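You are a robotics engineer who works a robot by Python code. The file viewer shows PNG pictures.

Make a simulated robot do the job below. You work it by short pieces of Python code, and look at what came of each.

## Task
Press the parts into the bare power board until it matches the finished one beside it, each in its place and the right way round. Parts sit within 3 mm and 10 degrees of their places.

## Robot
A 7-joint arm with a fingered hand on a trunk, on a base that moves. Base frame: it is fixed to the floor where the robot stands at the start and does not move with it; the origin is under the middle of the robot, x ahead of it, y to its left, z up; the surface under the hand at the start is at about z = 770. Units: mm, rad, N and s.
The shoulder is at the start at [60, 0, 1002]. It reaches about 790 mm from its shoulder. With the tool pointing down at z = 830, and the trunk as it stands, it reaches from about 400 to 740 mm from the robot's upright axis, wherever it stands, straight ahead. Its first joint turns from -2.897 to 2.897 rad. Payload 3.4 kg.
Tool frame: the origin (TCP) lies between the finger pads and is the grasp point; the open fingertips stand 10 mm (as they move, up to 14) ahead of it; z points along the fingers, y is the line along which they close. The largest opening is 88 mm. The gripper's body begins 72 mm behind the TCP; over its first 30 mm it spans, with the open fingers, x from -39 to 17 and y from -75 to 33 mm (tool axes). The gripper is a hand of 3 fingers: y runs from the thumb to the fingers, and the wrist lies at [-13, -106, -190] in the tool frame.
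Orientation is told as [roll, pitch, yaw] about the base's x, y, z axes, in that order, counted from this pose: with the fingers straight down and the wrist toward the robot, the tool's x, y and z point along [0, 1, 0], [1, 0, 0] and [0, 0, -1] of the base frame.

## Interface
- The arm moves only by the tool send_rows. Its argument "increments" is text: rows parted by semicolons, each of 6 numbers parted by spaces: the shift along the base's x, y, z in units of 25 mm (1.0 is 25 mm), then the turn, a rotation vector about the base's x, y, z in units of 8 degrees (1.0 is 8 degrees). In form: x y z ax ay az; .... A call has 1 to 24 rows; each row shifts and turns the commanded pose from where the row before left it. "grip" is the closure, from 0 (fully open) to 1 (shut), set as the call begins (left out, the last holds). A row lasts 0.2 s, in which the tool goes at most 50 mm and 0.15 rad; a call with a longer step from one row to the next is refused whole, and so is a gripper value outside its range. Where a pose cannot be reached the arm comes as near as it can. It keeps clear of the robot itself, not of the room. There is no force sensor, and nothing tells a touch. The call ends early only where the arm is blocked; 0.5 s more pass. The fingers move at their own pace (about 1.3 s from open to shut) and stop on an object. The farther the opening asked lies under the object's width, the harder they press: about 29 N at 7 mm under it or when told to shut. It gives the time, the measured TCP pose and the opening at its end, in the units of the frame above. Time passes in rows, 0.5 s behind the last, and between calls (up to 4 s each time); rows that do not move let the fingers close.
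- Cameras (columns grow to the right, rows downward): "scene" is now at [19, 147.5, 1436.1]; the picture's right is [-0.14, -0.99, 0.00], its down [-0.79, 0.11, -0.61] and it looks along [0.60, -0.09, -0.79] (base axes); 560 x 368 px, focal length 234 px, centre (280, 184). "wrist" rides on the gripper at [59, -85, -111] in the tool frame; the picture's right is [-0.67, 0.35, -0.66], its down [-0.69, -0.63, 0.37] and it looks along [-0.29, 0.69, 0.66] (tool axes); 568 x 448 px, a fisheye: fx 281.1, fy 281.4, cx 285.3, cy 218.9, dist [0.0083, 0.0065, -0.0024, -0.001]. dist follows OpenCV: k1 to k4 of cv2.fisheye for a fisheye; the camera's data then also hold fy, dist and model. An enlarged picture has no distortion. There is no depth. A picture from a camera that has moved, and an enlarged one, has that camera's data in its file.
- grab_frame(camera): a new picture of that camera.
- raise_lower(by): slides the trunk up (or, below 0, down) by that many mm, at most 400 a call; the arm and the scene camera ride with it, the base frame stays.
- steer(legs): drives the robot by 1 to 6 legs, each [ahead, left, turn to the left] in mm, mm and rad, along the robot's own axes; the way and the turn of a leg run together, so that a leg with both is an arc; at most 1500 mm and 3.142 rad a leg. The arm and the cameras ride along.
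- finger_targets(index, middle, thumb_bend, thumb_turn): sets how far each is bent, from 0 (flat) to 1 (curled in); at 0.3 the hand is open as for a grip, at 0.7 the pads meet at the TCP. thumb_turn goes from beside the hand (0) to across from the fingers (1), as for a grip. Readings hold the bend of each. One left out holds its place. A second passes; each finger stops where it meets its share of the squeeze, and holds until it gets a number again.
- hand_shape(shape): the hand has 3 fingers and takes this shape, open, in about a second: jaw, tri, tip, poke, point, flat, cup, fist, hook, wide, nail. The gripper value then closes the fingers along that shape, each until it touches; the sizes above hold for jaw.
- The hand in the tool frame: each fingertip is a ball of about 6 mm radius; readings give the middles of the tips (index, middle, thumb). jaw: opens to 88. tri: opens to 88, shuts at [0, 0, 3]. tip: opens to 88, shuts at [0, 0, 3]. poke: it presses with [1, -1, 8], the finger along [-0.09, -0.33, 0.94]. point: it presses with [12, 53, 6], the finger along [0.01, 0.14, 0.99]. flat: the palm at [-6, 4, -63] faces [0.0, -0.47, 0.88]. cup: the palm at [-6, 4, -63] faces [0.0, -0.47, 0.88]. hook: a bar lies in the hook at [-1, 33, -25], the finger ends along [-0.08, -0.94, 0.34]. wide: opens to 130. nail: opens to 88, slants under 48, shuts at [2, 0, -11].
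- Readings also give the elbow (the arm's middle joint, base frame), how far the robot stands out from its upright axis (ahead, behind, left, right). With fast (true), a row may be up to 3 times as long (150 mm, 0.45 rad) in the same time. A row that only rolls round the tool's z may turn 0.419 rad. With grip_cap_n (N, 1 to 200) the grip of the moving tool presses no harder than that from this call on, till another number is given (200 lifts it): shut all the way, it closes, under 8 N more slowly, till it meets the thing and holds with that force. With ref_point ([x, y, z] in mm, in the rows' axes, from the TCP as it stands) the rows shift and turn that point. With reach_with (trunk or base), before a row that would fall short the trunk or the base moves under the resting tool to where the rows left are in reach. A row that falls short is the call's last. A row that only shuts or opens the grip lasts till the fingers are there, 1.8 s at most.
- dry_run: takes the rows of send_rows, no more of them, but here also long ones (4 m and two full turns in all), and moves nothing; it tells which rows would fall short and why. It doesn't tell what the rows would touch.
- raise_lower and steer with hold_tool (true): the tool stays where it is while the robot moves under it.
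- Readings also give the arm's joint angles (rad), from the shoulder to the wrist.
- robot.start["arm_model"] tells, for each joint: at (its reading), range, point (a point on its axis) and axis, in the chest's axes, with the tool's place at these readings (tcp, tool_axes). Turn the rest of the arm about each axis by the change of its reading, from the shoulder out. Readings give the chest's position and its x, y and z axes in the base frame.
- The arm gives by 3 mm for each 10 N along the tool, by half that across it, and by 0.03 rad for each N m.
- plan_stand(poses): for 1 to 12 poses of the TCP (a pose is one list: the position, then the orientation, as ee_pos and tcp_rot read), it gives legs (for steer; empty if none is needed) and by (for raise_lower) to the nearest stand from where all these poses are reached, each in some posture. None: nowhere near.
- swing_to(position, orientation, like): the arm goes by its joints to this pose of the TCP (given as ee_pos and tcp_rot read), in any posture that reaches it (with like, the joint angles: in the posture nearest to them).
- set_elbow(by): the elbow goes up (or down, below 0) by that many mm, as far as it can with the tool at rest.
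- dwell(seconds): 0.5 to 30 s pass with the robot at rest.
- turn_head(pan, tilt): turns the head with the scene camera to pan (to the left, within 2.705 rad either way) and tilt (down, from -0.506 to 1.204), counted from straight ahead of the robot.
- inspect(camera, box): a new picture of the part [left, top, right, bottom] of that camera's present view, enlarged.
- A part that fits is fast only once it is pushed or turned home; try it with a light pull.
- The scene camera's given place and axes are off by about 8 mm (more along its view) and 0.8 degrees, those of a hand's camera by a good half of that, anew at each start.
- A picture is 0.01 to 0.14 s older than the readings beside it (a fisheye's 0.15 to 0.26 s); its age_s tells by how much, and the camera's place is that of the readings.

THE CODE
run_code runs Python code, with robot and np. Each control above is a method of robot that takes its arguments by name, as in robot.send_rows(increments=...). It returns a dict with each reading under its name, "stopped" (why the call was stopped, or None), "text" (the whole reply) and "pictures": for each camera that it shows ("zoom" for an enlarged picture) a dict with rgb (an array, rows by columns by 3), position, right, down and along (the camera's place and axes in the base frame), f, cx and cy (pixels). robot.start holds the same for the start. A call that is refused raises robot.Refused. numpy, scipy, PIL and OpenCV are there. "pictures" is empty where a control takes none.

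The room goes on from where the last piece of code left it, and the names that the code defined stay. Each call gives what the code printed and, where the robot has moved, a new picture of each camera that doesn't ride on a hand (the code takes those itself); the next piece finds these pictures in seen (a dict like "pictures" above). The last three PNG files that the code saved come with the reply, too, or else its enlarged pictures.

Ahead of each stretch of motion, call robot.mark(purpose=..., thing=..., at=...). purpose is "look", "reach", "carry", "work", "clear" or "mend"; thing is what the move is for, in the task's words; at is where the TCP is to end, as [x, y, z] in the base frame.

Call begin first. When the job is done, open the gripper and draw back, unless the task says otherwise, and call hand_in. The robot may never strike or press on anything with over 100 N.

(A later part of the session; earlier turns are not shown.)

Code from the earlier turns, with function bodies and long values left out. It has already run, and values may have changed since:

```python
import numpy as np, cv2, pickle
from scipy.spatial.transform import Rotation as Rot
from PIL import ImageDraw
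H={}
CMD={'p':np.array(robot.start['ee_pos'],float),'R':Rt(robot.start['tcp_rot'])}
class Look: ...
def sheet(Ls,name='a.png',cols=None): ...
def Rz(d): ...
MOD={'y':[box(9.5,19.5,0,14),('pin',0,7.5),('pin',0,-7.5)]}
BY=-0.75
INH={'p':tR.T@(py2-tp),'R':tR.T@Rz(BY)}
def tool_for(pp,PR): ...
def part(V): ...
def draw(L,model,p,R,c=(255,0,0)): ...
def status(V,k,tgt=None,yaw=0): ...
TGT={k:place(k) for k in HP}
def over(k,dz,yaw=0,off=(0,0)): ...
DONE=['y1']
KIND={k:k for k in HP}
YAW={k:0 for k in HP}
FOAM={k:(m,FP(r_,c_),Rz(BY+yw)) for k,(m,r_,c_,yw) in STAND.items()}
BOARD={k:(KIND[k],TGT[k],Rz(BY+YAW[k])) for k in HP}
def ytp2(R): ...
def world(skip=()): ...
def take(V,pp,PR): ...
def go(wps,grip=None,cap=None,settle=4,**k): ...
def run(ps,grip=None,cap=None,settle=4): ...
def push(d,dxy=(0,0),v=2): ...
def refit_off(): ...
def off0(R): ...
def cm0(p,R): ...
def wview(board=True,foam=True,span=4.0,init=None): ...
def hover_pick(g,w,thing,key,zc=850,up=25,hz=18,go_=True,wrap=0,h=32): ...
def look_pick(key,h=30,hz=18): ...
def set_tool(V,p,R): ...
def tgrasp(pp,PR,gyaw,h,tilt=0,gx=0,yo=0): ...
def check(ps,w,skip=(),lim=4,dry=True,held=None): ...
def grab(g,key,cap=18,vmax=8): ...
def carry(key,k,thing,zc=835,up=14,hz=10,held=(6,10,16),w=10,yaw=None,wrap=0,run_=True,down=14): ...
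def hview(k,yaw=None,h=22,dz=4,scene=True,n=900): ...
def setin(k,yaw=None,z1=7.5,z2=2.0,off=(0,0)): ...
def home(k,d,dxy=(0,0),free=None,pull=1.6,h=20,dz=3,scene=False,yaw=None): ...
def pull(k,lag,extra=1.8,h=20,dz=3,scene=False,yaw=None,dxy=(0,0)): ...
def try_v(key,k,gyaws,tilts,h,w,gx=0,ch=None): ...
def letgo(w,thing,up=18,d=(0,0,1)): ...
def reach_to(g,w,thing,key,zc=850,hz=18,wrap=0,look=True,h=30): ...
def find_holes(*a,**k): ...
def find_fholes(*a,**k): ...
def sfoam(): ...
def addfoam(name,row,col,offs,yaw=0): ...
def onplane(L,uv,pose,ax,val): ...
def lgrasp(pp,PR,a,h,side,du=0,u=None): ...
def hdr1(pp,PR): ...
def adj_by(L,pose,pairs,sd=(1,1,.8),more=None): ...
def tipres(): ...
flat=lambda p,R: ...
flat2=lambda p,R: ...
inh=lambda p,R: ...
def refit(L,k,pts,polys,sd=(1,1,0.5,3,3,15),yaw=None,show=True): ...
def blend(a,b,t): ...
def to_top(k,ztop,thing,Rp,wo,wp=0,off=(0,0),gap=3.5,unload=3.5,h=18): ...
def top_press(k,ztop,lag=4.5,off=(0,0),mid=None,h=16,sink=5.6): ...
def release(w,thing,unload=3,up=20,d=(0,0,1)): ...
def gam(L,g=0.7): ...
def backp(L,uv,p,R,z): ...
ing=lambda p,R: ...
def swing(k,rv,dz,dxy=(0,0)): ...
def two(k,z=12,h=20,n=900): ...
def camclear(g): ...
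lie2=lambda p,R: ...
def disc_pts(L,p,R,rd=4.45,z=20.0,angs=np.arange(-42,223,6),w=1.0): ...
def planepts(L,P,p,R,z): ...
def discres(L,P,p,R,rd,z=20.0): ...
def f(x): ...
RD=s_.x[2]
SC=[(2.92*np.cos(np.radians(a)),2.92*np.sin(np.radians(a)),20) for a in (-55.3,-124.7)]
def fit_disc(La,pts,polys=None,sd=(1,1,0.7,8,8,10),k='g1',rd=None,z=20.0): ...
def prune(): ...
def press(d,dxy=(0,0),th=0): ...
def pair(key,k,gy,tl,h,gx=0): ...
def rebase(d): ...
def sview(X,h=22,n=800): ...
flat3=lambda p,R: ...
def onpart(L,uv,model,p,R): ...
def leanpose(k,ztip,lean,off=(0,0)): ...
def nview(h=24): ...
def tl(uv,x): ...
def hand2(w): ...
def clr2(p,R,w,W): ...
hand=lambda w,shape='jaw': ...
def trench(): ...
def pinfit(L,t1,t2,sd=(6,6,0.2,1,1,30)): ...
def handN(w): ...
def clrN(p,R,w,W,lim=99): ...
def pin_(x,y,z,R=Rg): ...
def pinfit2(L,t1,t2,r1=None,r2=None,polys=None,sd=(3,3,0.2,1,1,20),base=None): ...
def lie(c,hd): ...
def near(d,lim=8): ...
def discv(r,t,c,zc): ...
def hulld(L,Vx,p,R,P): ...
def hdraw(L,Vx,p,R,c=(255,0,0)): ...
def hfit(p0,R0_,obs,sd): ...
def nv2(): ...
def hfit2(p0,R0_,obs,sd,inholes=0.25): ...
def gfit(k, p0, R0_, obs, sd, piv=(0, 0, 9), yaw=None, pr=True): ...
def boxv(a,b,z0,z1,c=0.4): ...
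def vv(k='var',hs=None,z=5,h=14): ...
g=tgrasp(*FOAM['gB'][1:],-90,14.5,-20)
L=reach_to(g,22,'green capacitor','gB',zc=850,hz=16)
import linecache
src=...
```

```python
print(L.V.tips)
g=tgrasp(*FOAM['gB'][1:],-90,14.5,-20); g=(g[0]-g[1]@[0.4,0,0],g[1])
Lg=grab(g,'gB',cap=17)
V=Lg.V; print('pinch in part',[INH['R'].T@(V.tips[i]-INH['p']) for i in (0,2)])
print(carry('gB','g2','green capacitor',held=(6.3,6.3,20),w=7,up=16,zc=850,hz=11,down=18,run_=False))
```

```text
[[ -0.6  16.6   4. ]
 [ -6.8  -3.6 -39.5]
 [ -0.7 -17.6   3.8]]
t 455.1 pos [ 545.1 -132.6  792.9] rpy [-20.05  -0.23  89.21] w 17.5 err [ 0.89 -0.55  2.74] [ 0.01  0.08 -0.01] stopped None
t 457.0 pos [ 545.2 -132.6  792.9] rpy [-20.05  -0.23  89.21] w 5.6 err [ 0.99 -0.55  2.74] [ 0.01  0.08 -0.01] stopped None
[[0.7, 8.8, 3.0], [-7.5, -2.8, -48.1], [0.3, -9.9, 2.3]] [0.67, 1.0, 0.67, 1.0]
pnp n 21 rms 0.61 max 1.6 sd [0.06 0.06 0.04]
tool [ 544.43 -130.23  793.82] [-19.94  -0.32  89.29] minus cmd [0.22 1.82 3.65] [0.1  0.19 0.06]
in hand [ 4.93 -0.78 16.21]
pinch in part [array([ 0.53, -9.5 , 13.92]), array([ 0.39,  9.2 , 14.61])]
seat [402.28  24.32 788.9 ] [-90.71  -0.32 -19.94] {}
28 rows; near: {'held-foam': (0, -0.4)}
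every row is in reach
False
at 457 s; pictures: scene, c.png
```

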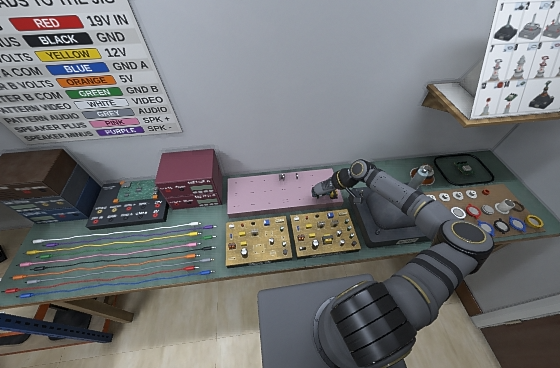

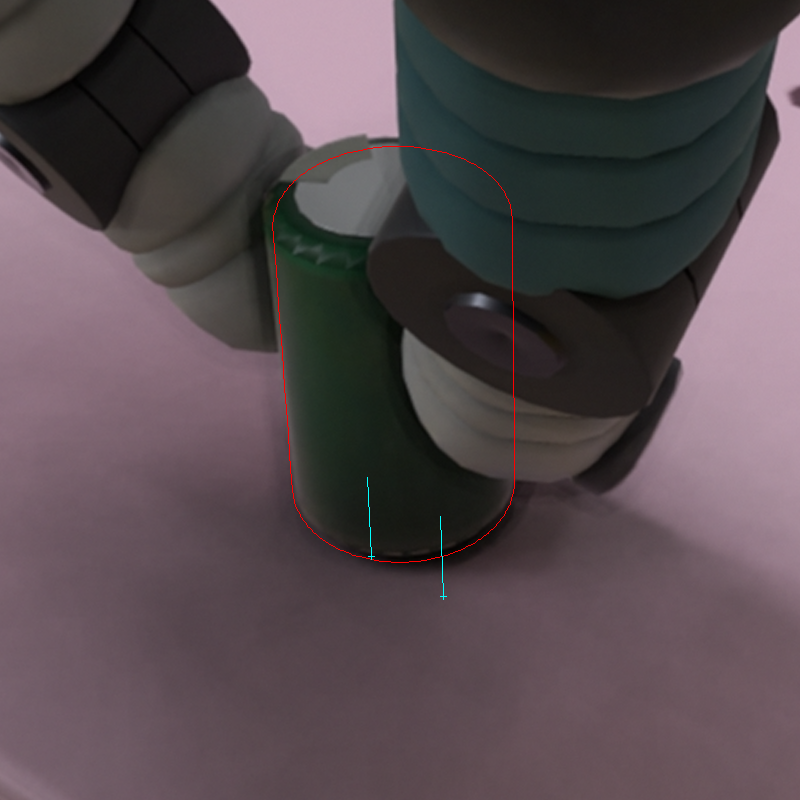

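```python
if carry('gB','g2','green capacitor',held=(6.3,6.3,20),w=7,up=16,zc=850,hz=10,down=18):
    L,LS=hview('g2',h=20,dz=7,n=1000)
```

```text
seat [402.28  24.32 788.9 ] [-90.71  -0.32 -19.94] {}
28 rows; near: {'held-foam': (0, -0.4)}
every row is in reach
t 464.0 pos [405.8  23.2 797.7] rpy [-19.77  -0.11 -90.47] w 5.6 err [2.41 0.51 1.62] [ 0.21 -0.18  0.25] stopped None
[[0.9, 7.9, 2.6], [-6.6, -2.7, -49.4], [0.3, -9.9, 2.3]]
pnp n 9 rms 0.29 max 0.9 sd [0.13 0.09 0.07]
tool [402.86  24.12 799.93] [-19.79  -0.24 -90.37] minus cmd [-0.53  1.42  3.84] [ 0.08 -0.15  0.35]
part-target [ 0.63 -0.19 11.03] tips [ 0.65 -0.18  5.03] rot [ 0.08 -0.15  0.35]
pnp n 15 rms 0.28 max 1.0 sd [1.08 0.98 0.46]
at 464 s; pictures: scene, a.png
```

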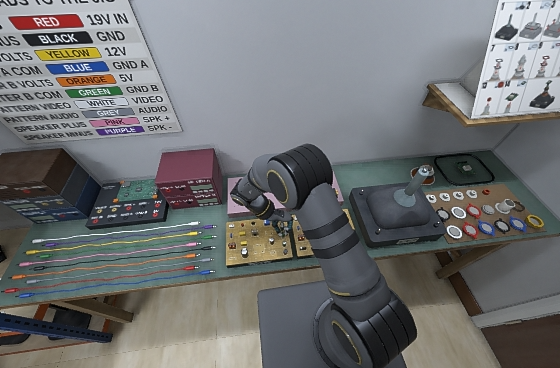

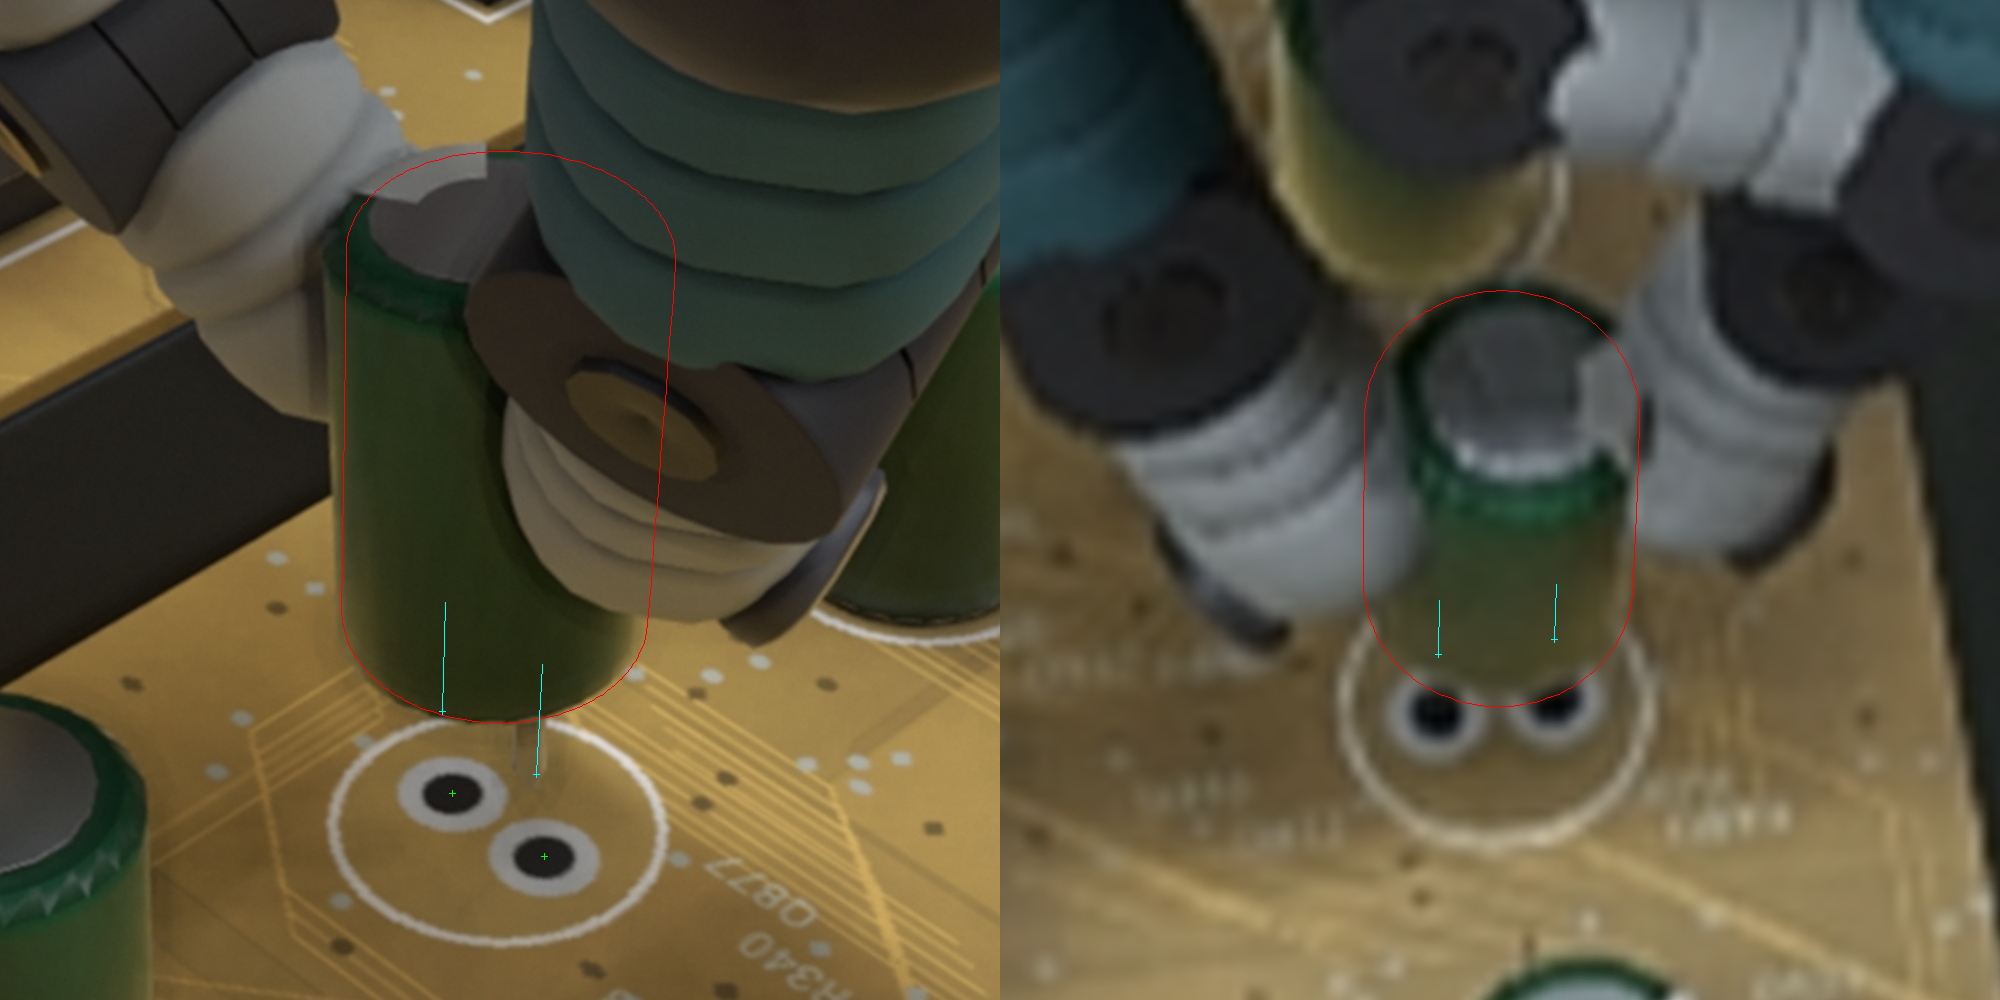

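```python
print(SC,RD)
V=L.V; pp,PR=part(V); VS=LS.V
Lb=Look(V,pp+[0,0,6],h=17,n=1100); Lb.im=gam(Lb,0.55)
La=Look(VS,pp+[0,0,8],h=17,n=1100); La.im=gam(La,0.6)
sheet([Lb,La])
```

```text
[(np.float64(1.6622962084180652), np.float64(-2.400660599809753), 20), (np.float64(-1.662296208418065), np.float64(-2.400660599809753), 20)] 4.479086894897024
at 464 s; pictures: none, as the robot has not moved
```

View a.png

```text
The path a.png is not an absolute path, it should start with `/`. Maybe you meant /a.png?
```

```python
Lb.im.save('b.png'); La.im.save('c.png'); print(Lb.uv(pp+np.array(SC)@PR.T))
```

```text
[[468.34 160.3 ]
 [547.22 117.61]]
at 464 s; pictures: b.png, c.png
```

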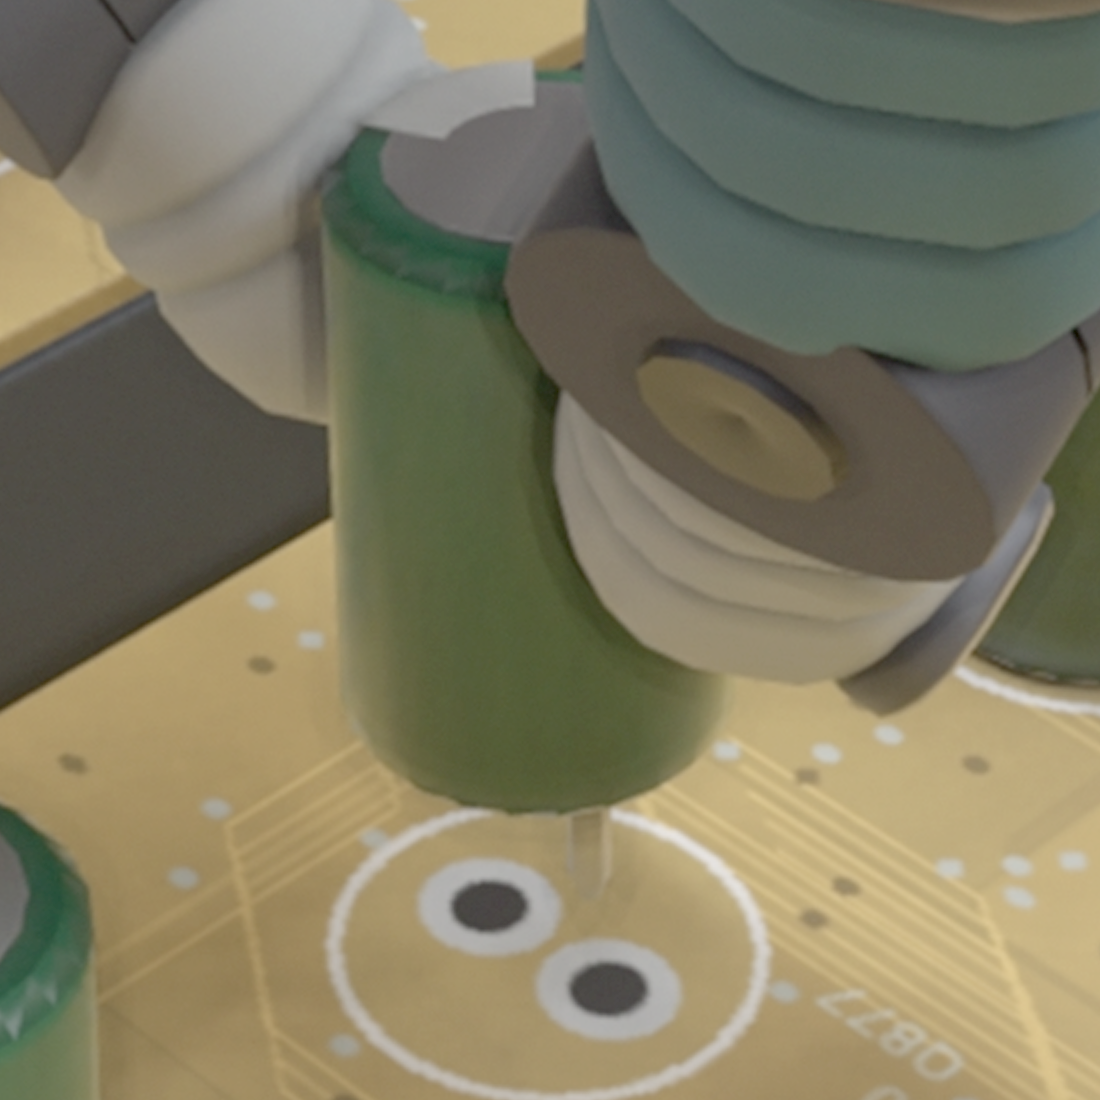

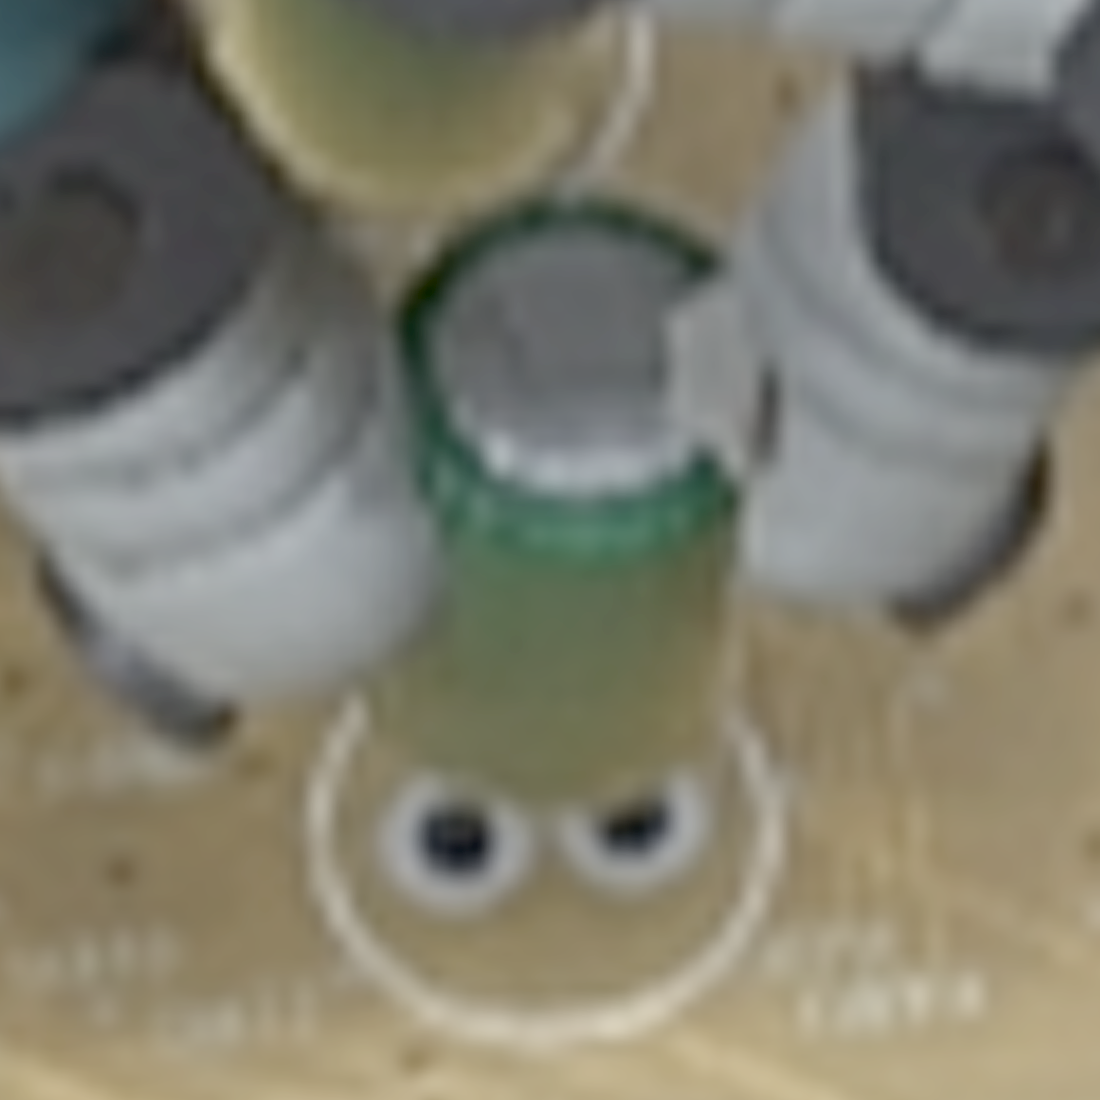

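```python
t2=np.radians(np.arange(48)*7.5)
def ring(r,z): return np.c_[r*np.cos(t2),r*np.sin(t2),np.full(48,z)]
def cylv(r,h,c=1.2): return np.concatenate([ring(r-c,0),ring(r-0.3*c,0.3*c),ring(r,c),ring(r,h-c),ring(r-0.3*c,h-0.3*c),ring(r-c,h)])
GV=cylv(6.25,20); GT=ring(RD,20)
obs=[(Lb,4,[(SC[0],(446,139)),(SC[1],(534,105)),((0,2.75,-6),(590,905))],[(GV,[(322,215),(328,420),(334,550),(343,700),(380,768),(450,800),(540,813),(620,801),(690,762),(724,700)]),(GT,[(381,165),(400,205),(450,230),(500,241)])],[((0,2.75,0),(0,2.75,-6),[(589,822)])]),
     (La,9,[],[(GT,[(432,350),(470,272),(575,230),(660,255),(480,455),(590,495),(680,468)]),(GV,[(545,803),(400,335),(460,238),(570,198),(670,225)])],[])]
q=gfit('g2',pp,PR,obs,(1,1,1,6,6,10),piv=(0,0,14)); take(V,*q)
print('pinch in part',[INH['R'].T@(V.tips[i]-INH['p']) for i in (0,2)])
for X in (Lb,La): X.d=ImageDraw.Draw(X.im); hdraw(X,GV,*q); hdraw(X,GT,*q); draw(X,MOD['g'][1:],*q,(255,0,0))
sheet([Lb,La])
```

```text
[-1.3  0.9 -0.1  1.1 -0.8 -1.4 -0.1  0.1 -0.3 -0.7  0.9 -0.3 -0.2 -0.2 -0.5 -2.  -0.   0.9  0.5  0.6  0.5  0.8  0.6  0.4 -0.   0.  -0.3 -0.1 -0.7 -1.8 -0.6 -0.1 -0.6  0.4 -0.6  0.1  0.6 -0.1 -1.1] sd [0.07 0.07 0.08 0.36 0.34 1.9 ]
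x [  0.42  -0.63   0.11   3.65  -0.31 -11.09] base [ 1.21  0.06 11.17] tips [1.3  0.44 5.18] rot [  3.71  -0.48 -10.74]
in hand [ 5.43 -1.03 15.88]
pinch in part [array([ 1.96, -7.72, 14.6 ]), array([-1.93,  9.65, 13.88])]
at 464 s; pictures: none, as the robot has not moved
```

```python
for X in (Lb,La): X.dot([q[0]+q[1]@np.array(s,float) for s in SC],(255,0,0)); X.dot([H['g2',0],H['g2',1]],(0,255,0))
Lb.im.save('b.png'); La.im.save('c.png')
```

```text
at 464 s; pictures: b.png, c.png
```

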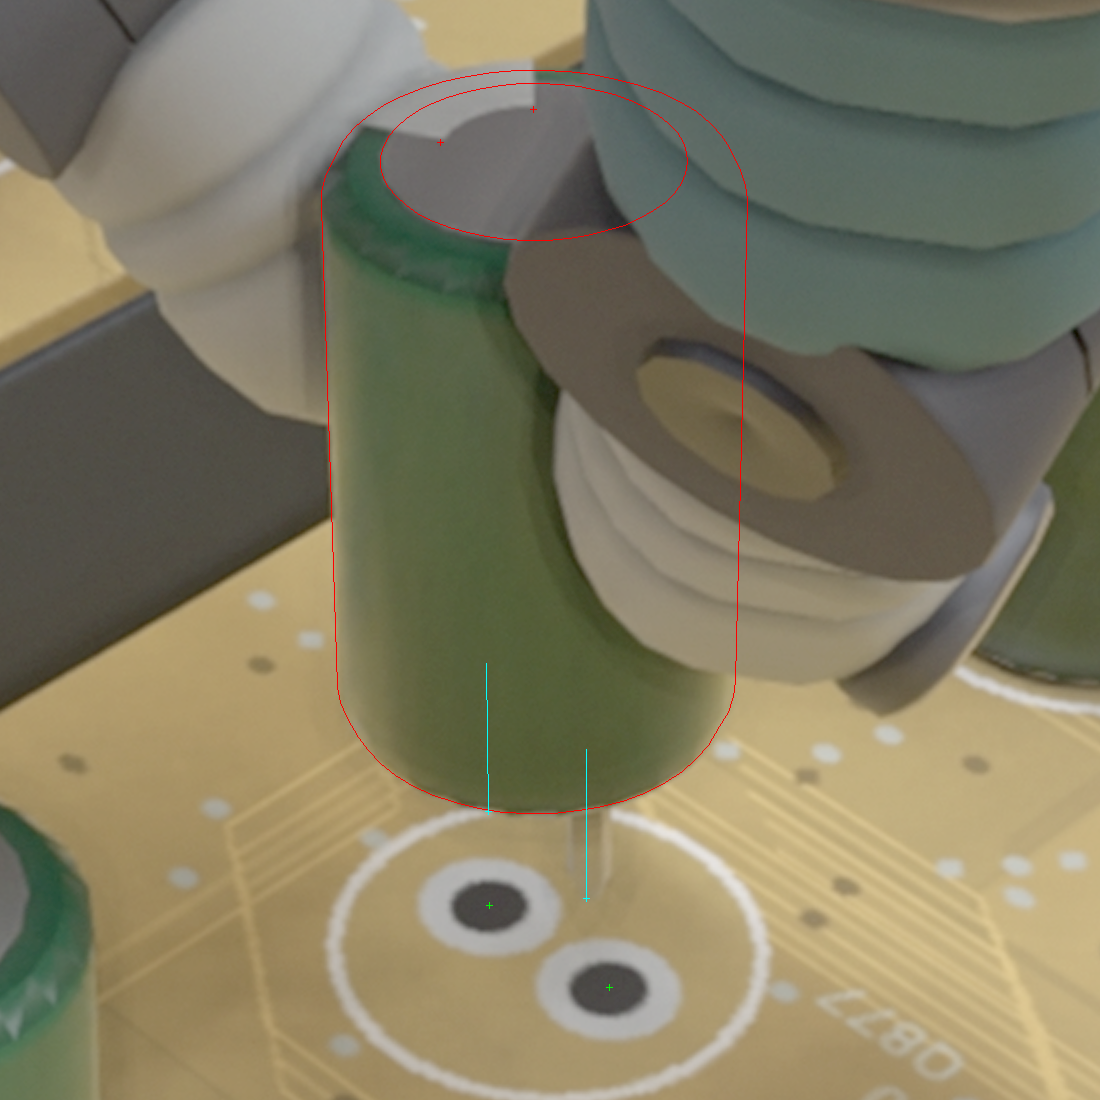

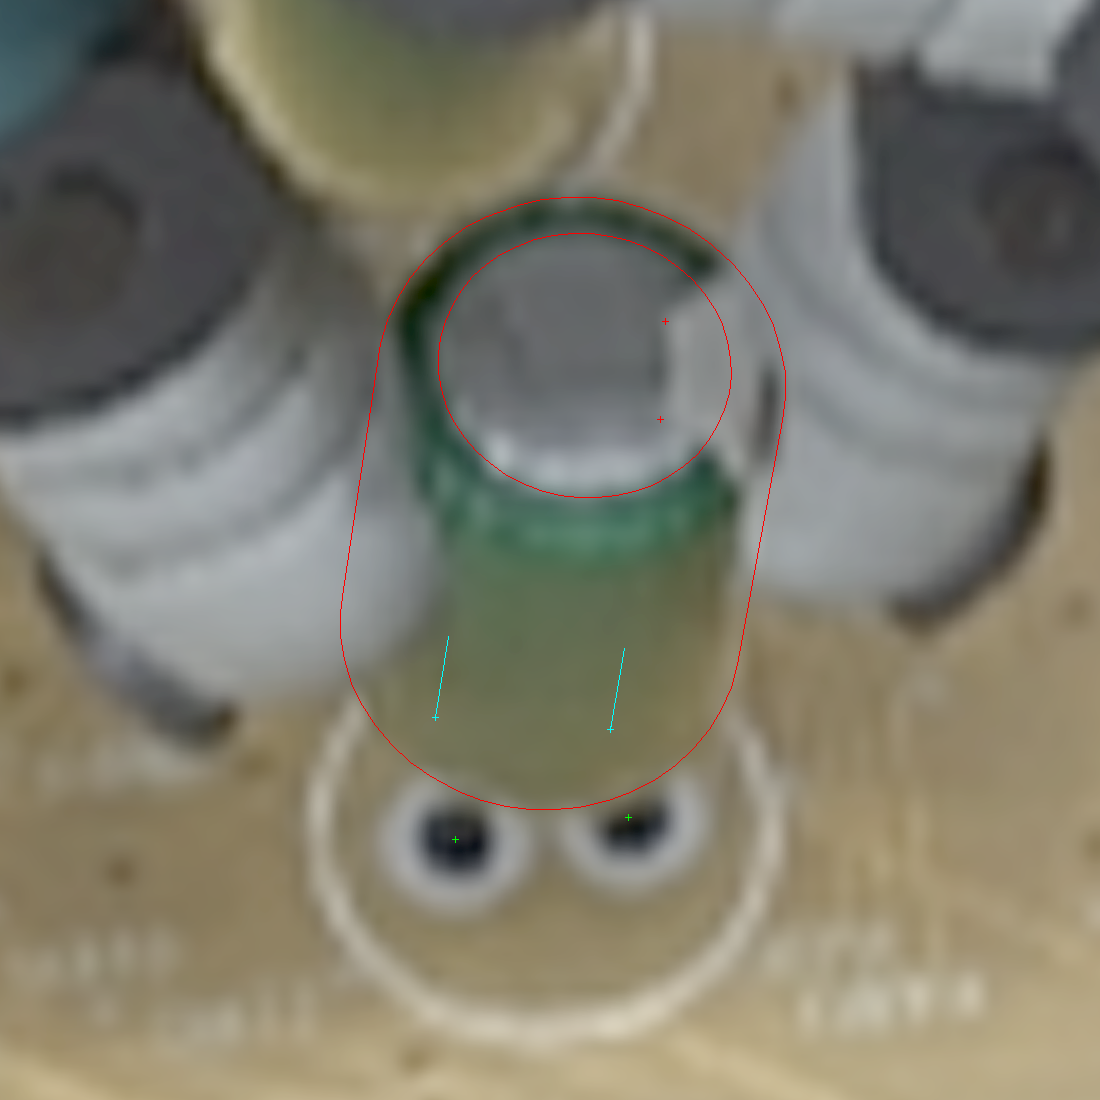

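```python
q=(q[0],Rot.from_rotvec(np.radians(2)*q[1][:,2]).as_matrix()@q[1]); take(V,*q)
for yw in (0,-3):
    gs=tool_for(TGT['g2'],Rz(BY+yw)); print(ytp2(gs[1]),near(clr2(*gs,7,world())),near(clr2(*gs,16,world())))
r=go([over('g2',7.9,-2)],vmax=3,wmax=0.06); print(r['fingertips'])
def cview(k,hs,z=6,h=17,scene=True,seat=False):
    V=wview(foam=False,span=6); pp,PR=status(V,k,yaw=YAW[k]); c=(TGT[k] if seat else pp)
    Ls=[Look(V,c+[0,0,z],h=h,n=1000)]
    if scene:
        La=sview(c+[0,0,z+2],h,1000)
        if len(La.V.obs)>=6: Ls.append(La)
    for X in Ls:
        X.im=gam(X,0.58); X.d=ImageDraw.Draw(X.im)
        for Vx in hs:
            hdraw(X,Vx,pp,PR)
            if seat: hdraw(X,Vx,TGT[k],Rz(BY+YAW[k]),(0,0,255))
        if not seat: draw(X,[m for m in MOD[KIND[k]] if m[0]=='pin'],pp,PR,(255,0,0)); X.dot([H[q] for q in H if q[0]==k],(0,255,0))
    sheet(Ls); return Ls
Ls=cview('g2',[GV,GT])
```

```text
in hand [ 5.43 -1.03 15.88]
[-81.59  -3.89 -20.6 ] {'board': 6.8} {'board': 6.5, 'Bbr1': 7.0}
[-84.59  -3.89 -20.6 ] {'board': 6.8} {'board': 6.5, 'Bbr1': 7.9}
t 465.7 pos [403.8  25.4 794.3] rpy [-20.57  -3.72 -83.88] w 5.6 err [1.39 1.64 1.46] [ 0.25 -0.16  0.06] stopped None
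[[0.9, 7.9, 2.6], [-6.6, -2.7, -49.4], [0.3, -9.9, 2.3]]
pnp n 10 rms 0.52 max 1.6 sd [0.09 0.08 0.06]
tool [402.33  25.65 796.1 ] [-20.52  -3.9  -83.66] minus cmd [-0.08  1.89  3.27] [ 0.08 -0.23  0.29]
part-target [0.48 0.47 7.32] tips [0.48 0.47 1.32] rot [ 0.   -0.07 -2.06]
pnp n 12 rms 0.13 max 0.4 sd [1.13 0.99 0.51]
at 466 s; pictures: scene, a.png
```

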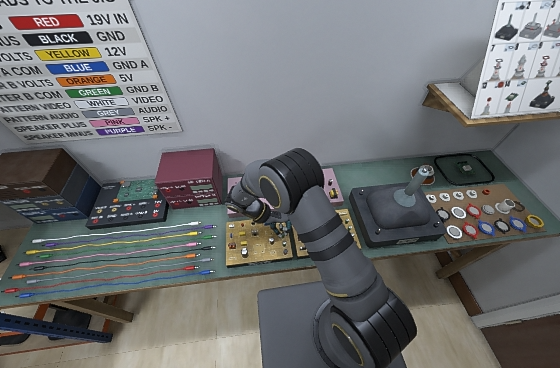

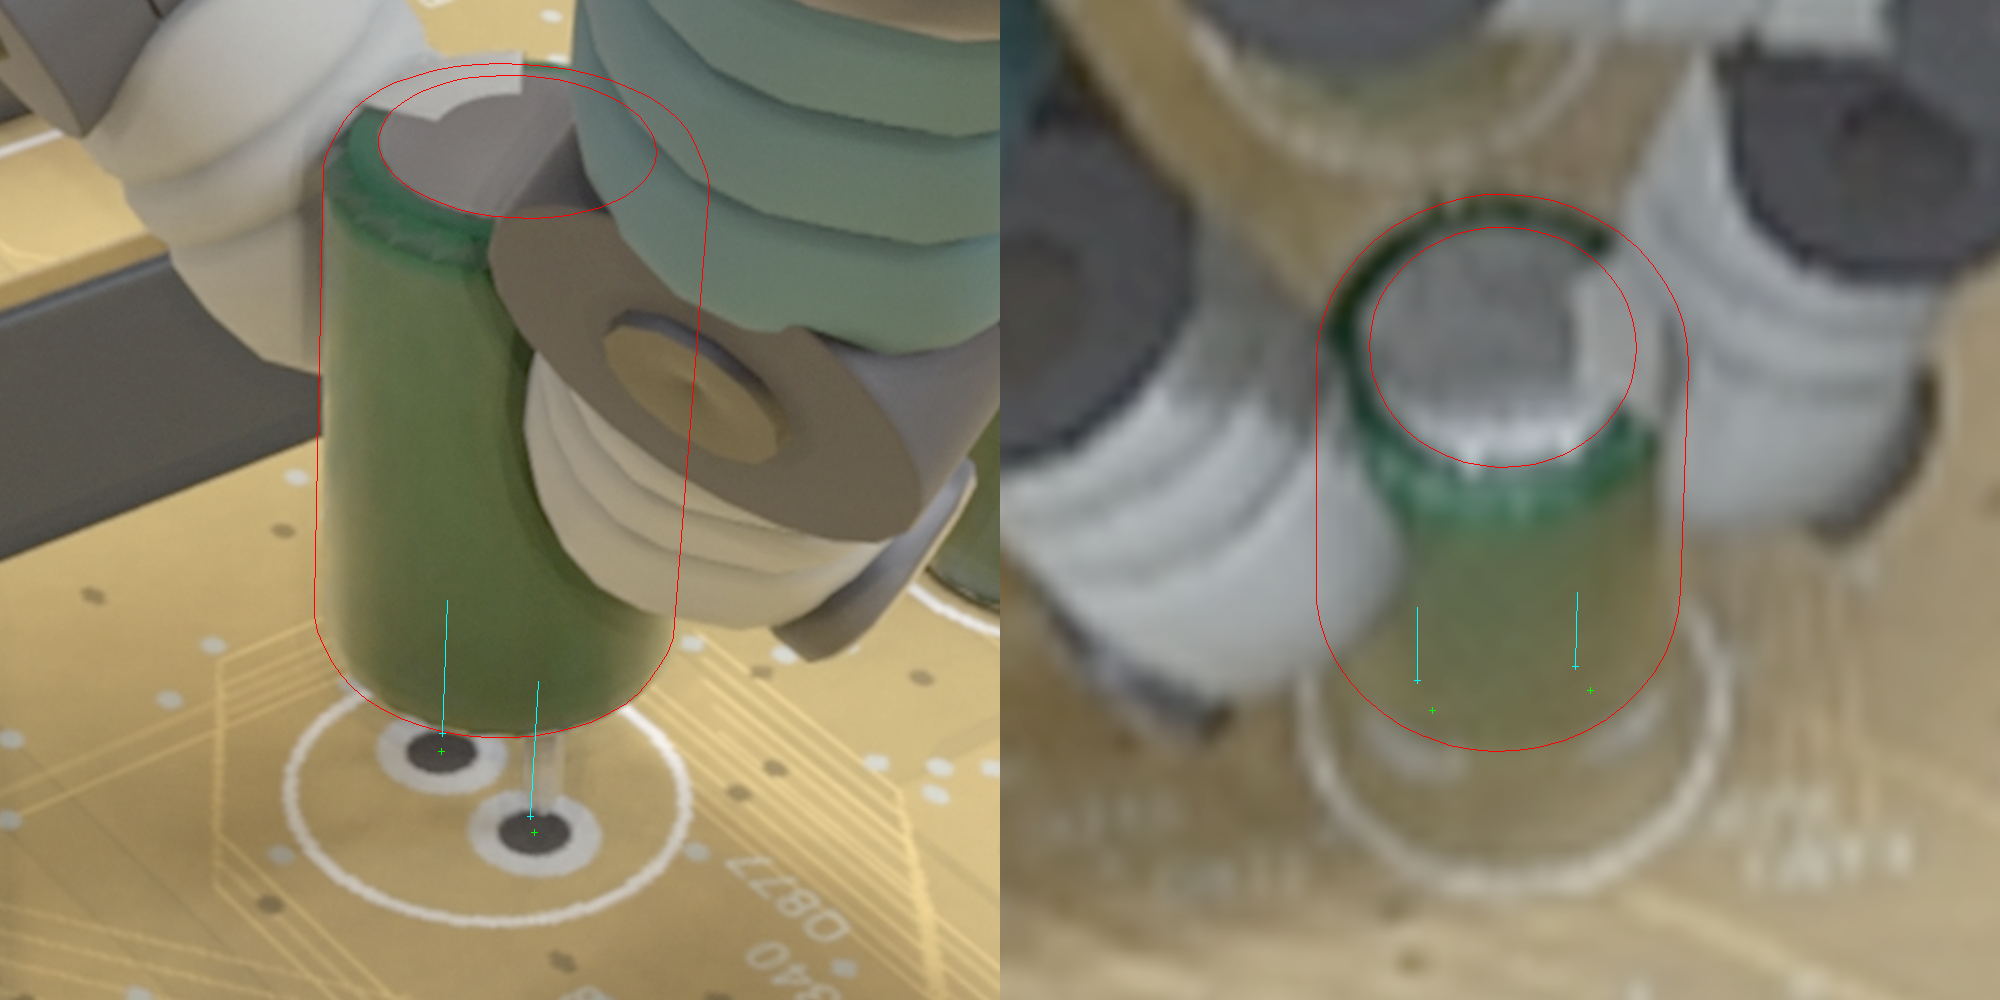

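```python
robot.mark(purpose='work',thing='green capacitor',at=list(tool_for(TGT['g2'],Rz(BY))[0]))
setin('g2',yaw=-4,z1=6.8,z2=2.8,off=(0.05,-0.1))
Ls=cview('g2',[GV,GT],z=8,seat=True)
```

```text
t 468.0 pos [404.2  23.3 789.6] rpy [-20.45  -3.9  -85.77] w 5.0 err [2.19 0.12 1.28] [ 0.09 -0.37  0.12] stopped None
[[2.7, 8.8, 3.8], [-6.6, -2.7, -49.4], [-1.2, -9.6, 2.6]]
pnp n 9 rms 0.35 max 0.9 sd [0.09 0.08 0.07]
tool [402.1   24.49 793.09] [-20.47  -4.01 -85.69] minus cmd [0.09 1.31 4.78] [-0.03 -0.36  0.2 ]
part-target [ 0.25 -0.71  4.31] tips [ 0.27 -0.72 -1.69] rot [-0.1  -0.14 -4.09]
pnp n 12 rms 0.13 max 0.4 sd [1.13 0.99 0.51]
at 468 s; pictures: scene, a.png
```

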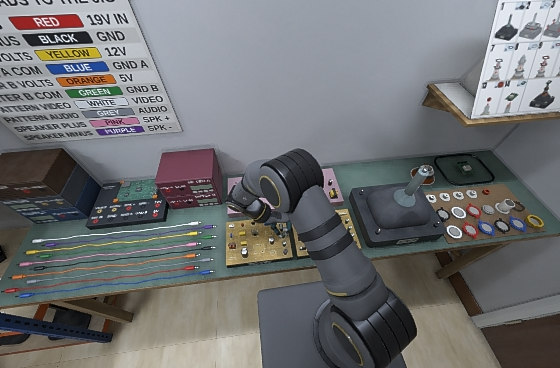

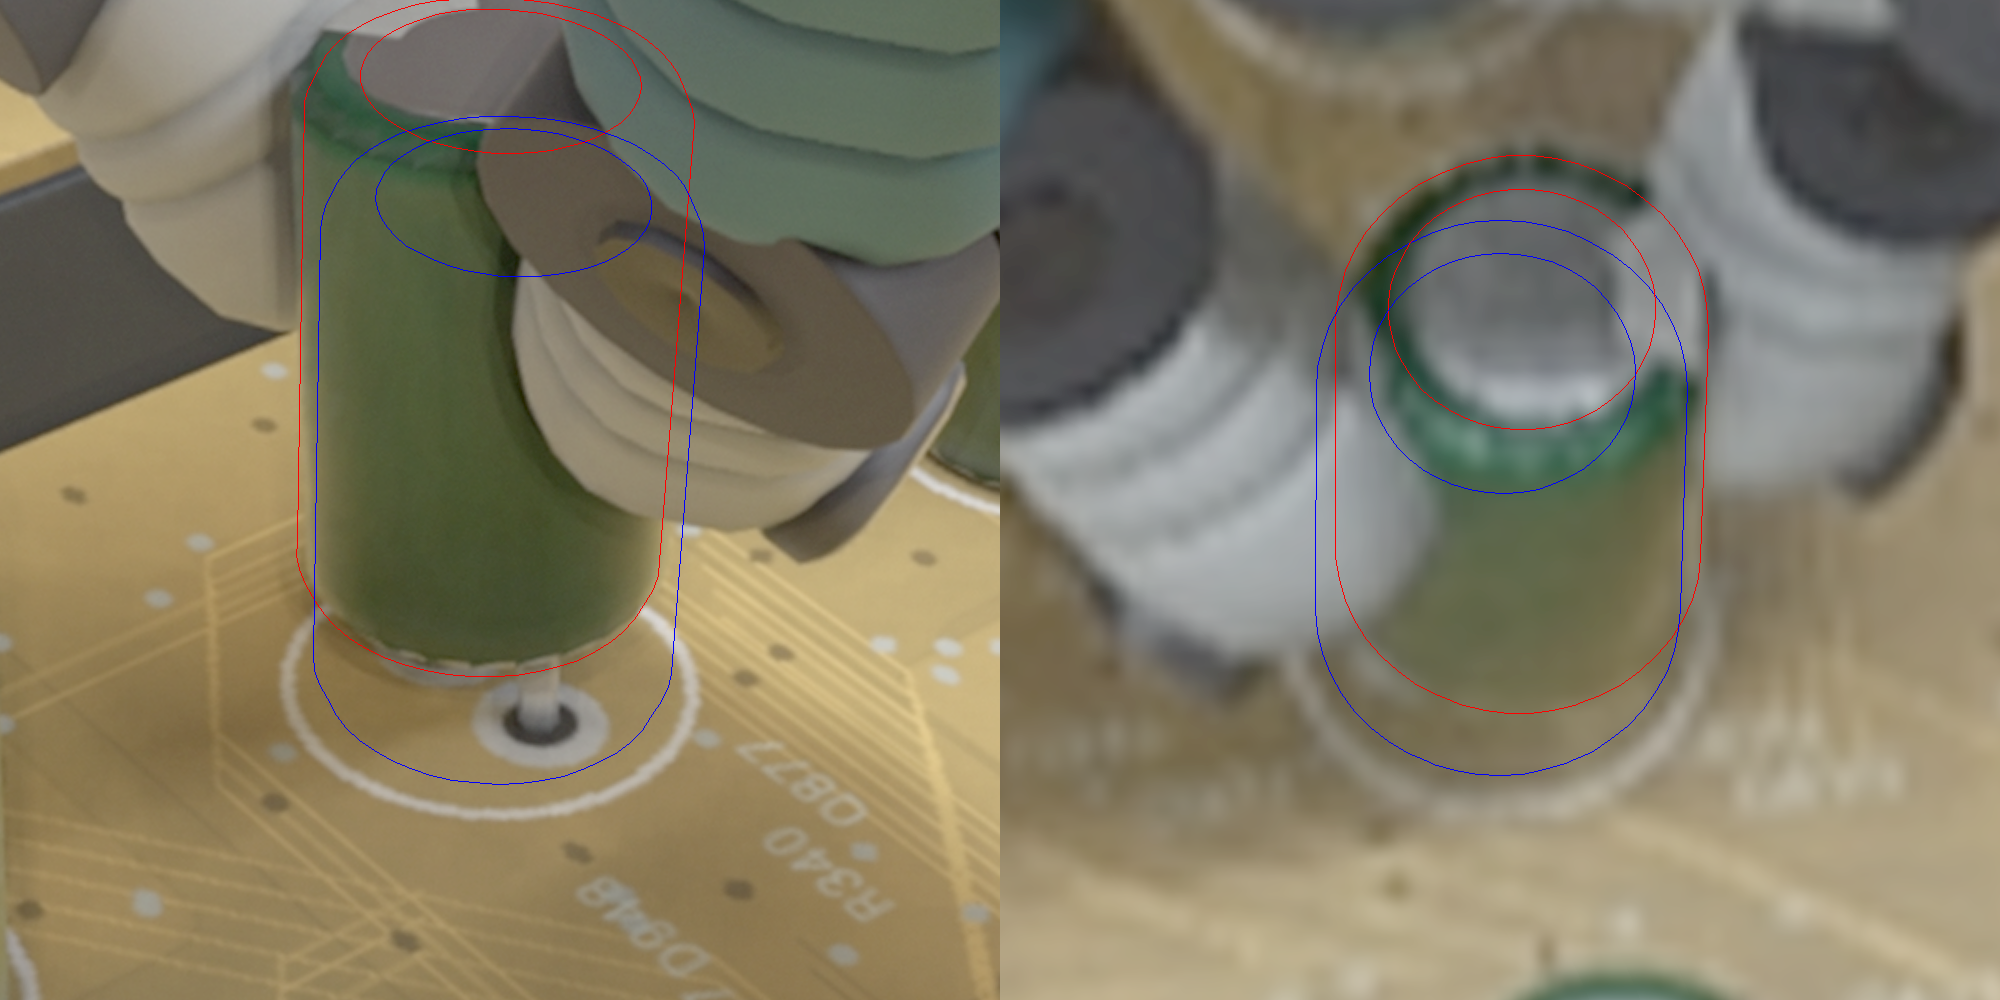

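```python
r=go([(CMD['p']+[-0.2,1.2,-7.0],CMD['R'])],vmax=2,cap=19); print(r['fingertips'])
Ls=cview('g2',[GV,GT],z=9,h=18,seat=True)
```

```text
t 470.1 pos [404.   24.2 785.5] rpy [-20.57  -3.84 -85.71] w 4.9 err [ 2.19 -0.18  4.18] [ 0.14 -0.25  0.17] stopped None
[[1.6, 9.4, 4.3], [-6.6, -2.7, -49.4], [-1.2, -9.6, 2.6]]
pnp n 8 rms 0.37 max 1.0 sd [0.09 0.08 0.09]
tool [401.76  25.49 787.67] [-20.46  -4.09 -85.6 ] minus cmd [-0.05  1.11  6.35] [-0.1  -0.37  0.29]
part-target [-0.08  0.27 -1.12] tips [-0.07  0.25 -7.12] rot [-0.17 -0.15 -4.  ]
pnp n 12 rms 0.11 max 0.3 sd [1.13 0.99 0.51]
at 470 s; pictures: scene, a.png
```

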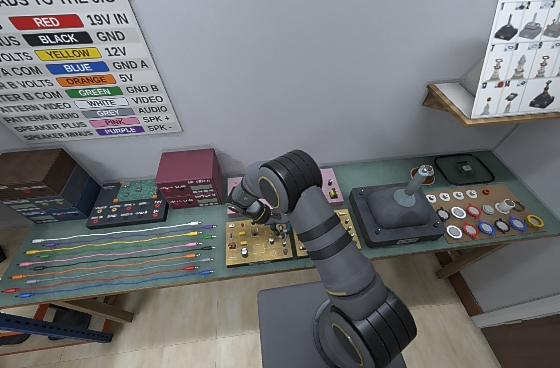

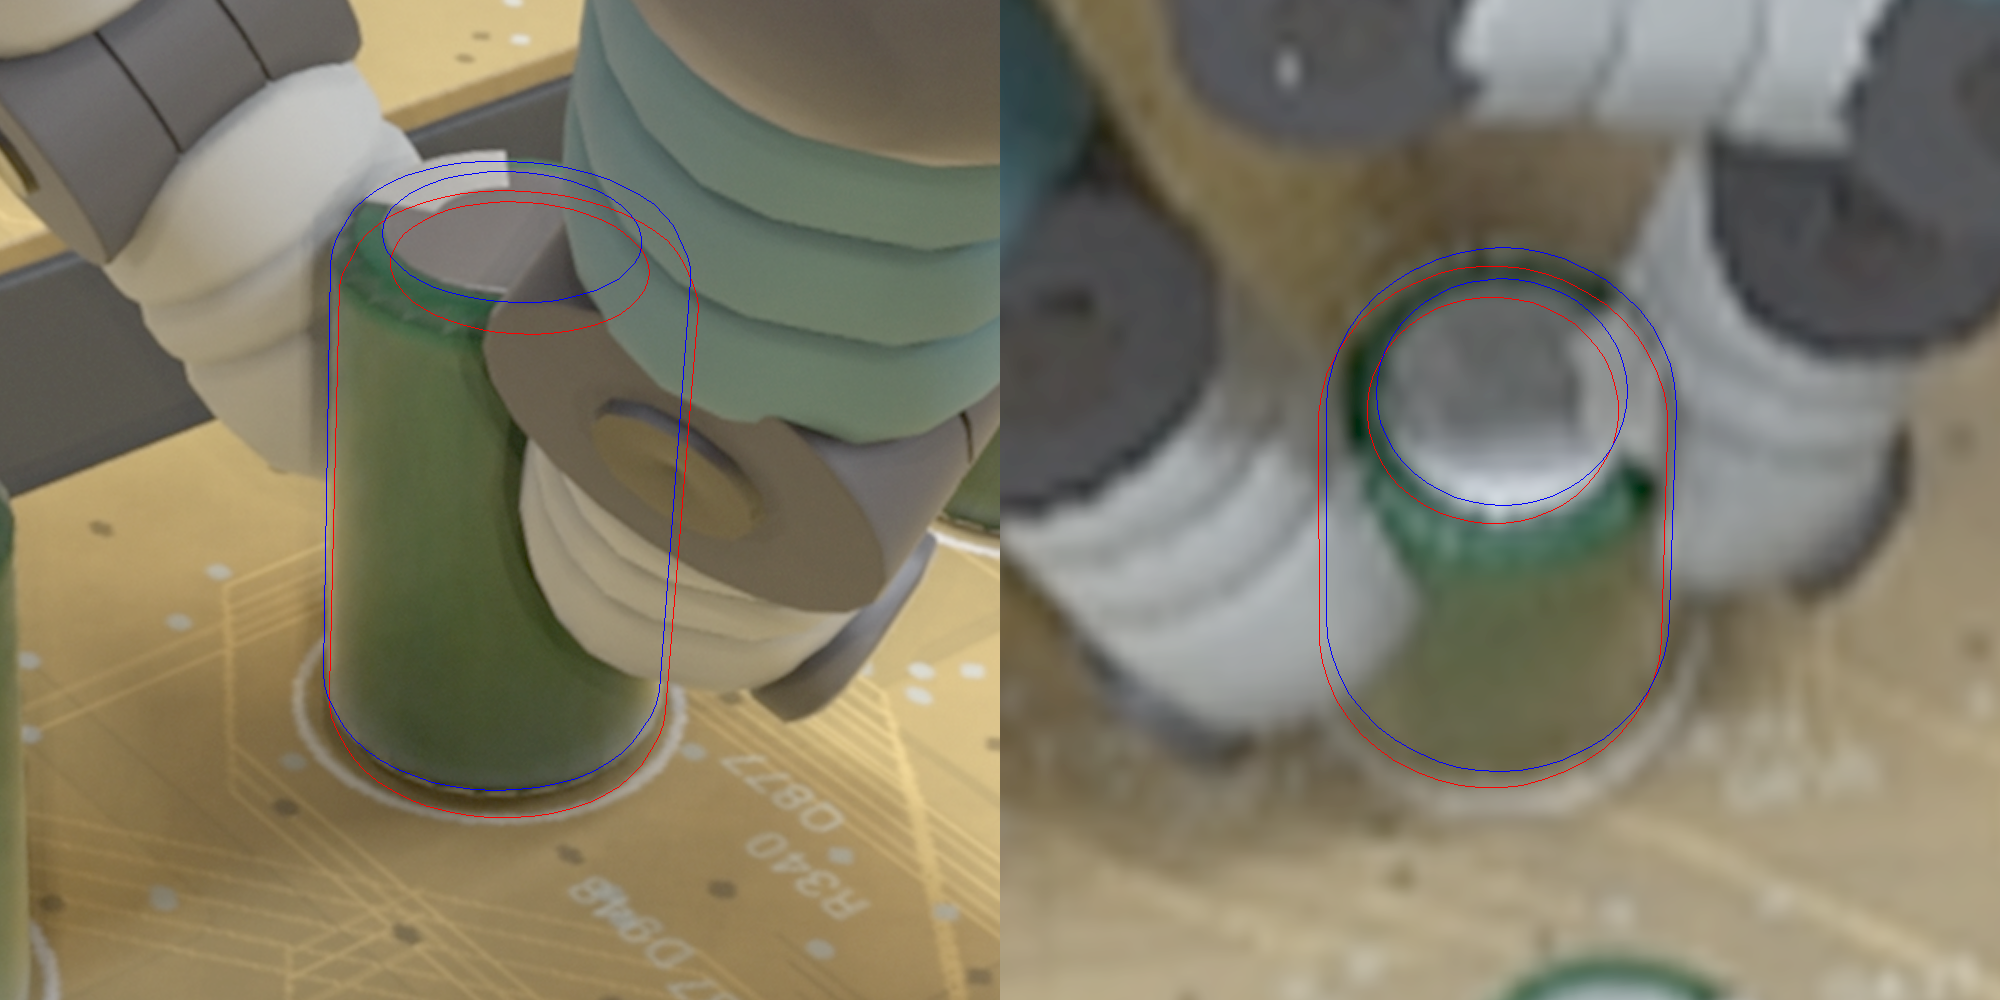

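```python
r=go([(CMD['p']+[0.6,-0.1,-1.2],CMD['R'])],vmax=2,settle=3); print(r['fingertips'])
Ls=cview('g2',[GV,GT],z=9,h=18,seat=True)
```

```text
t 471.4 pos [404.2  24.3 785.2] rpy [-20.57  -3.84 -85.71] w 5.0 err [1.79 0.02 5.08] [ 0.14 -0.25  0.17] stopped None
[[1.6, 9.4, 4.3], [-6.6, -2.7, -49.4], [-0.5, -8.2, 2.2]]
pnp n 8 rms 0.31 max 0.7 sd [0.09 0.08 0.09]
tool [402.01  25.63 787.27] [-20.49  -4.08 -85.58] minus cmd [-0.4   1.35  7.16] [-0.1  -0.35  0.31]
part-target [ 0.16  0.41 -1.51] tips [ 0.17  0.39 -7.51] rot [-0.18 -0.13 -3.98]
pnp n 12 rms 0.10 max 0.3 sd [1.13 0.99 0.51]
at 471 s; pictures: scene, a.png
```

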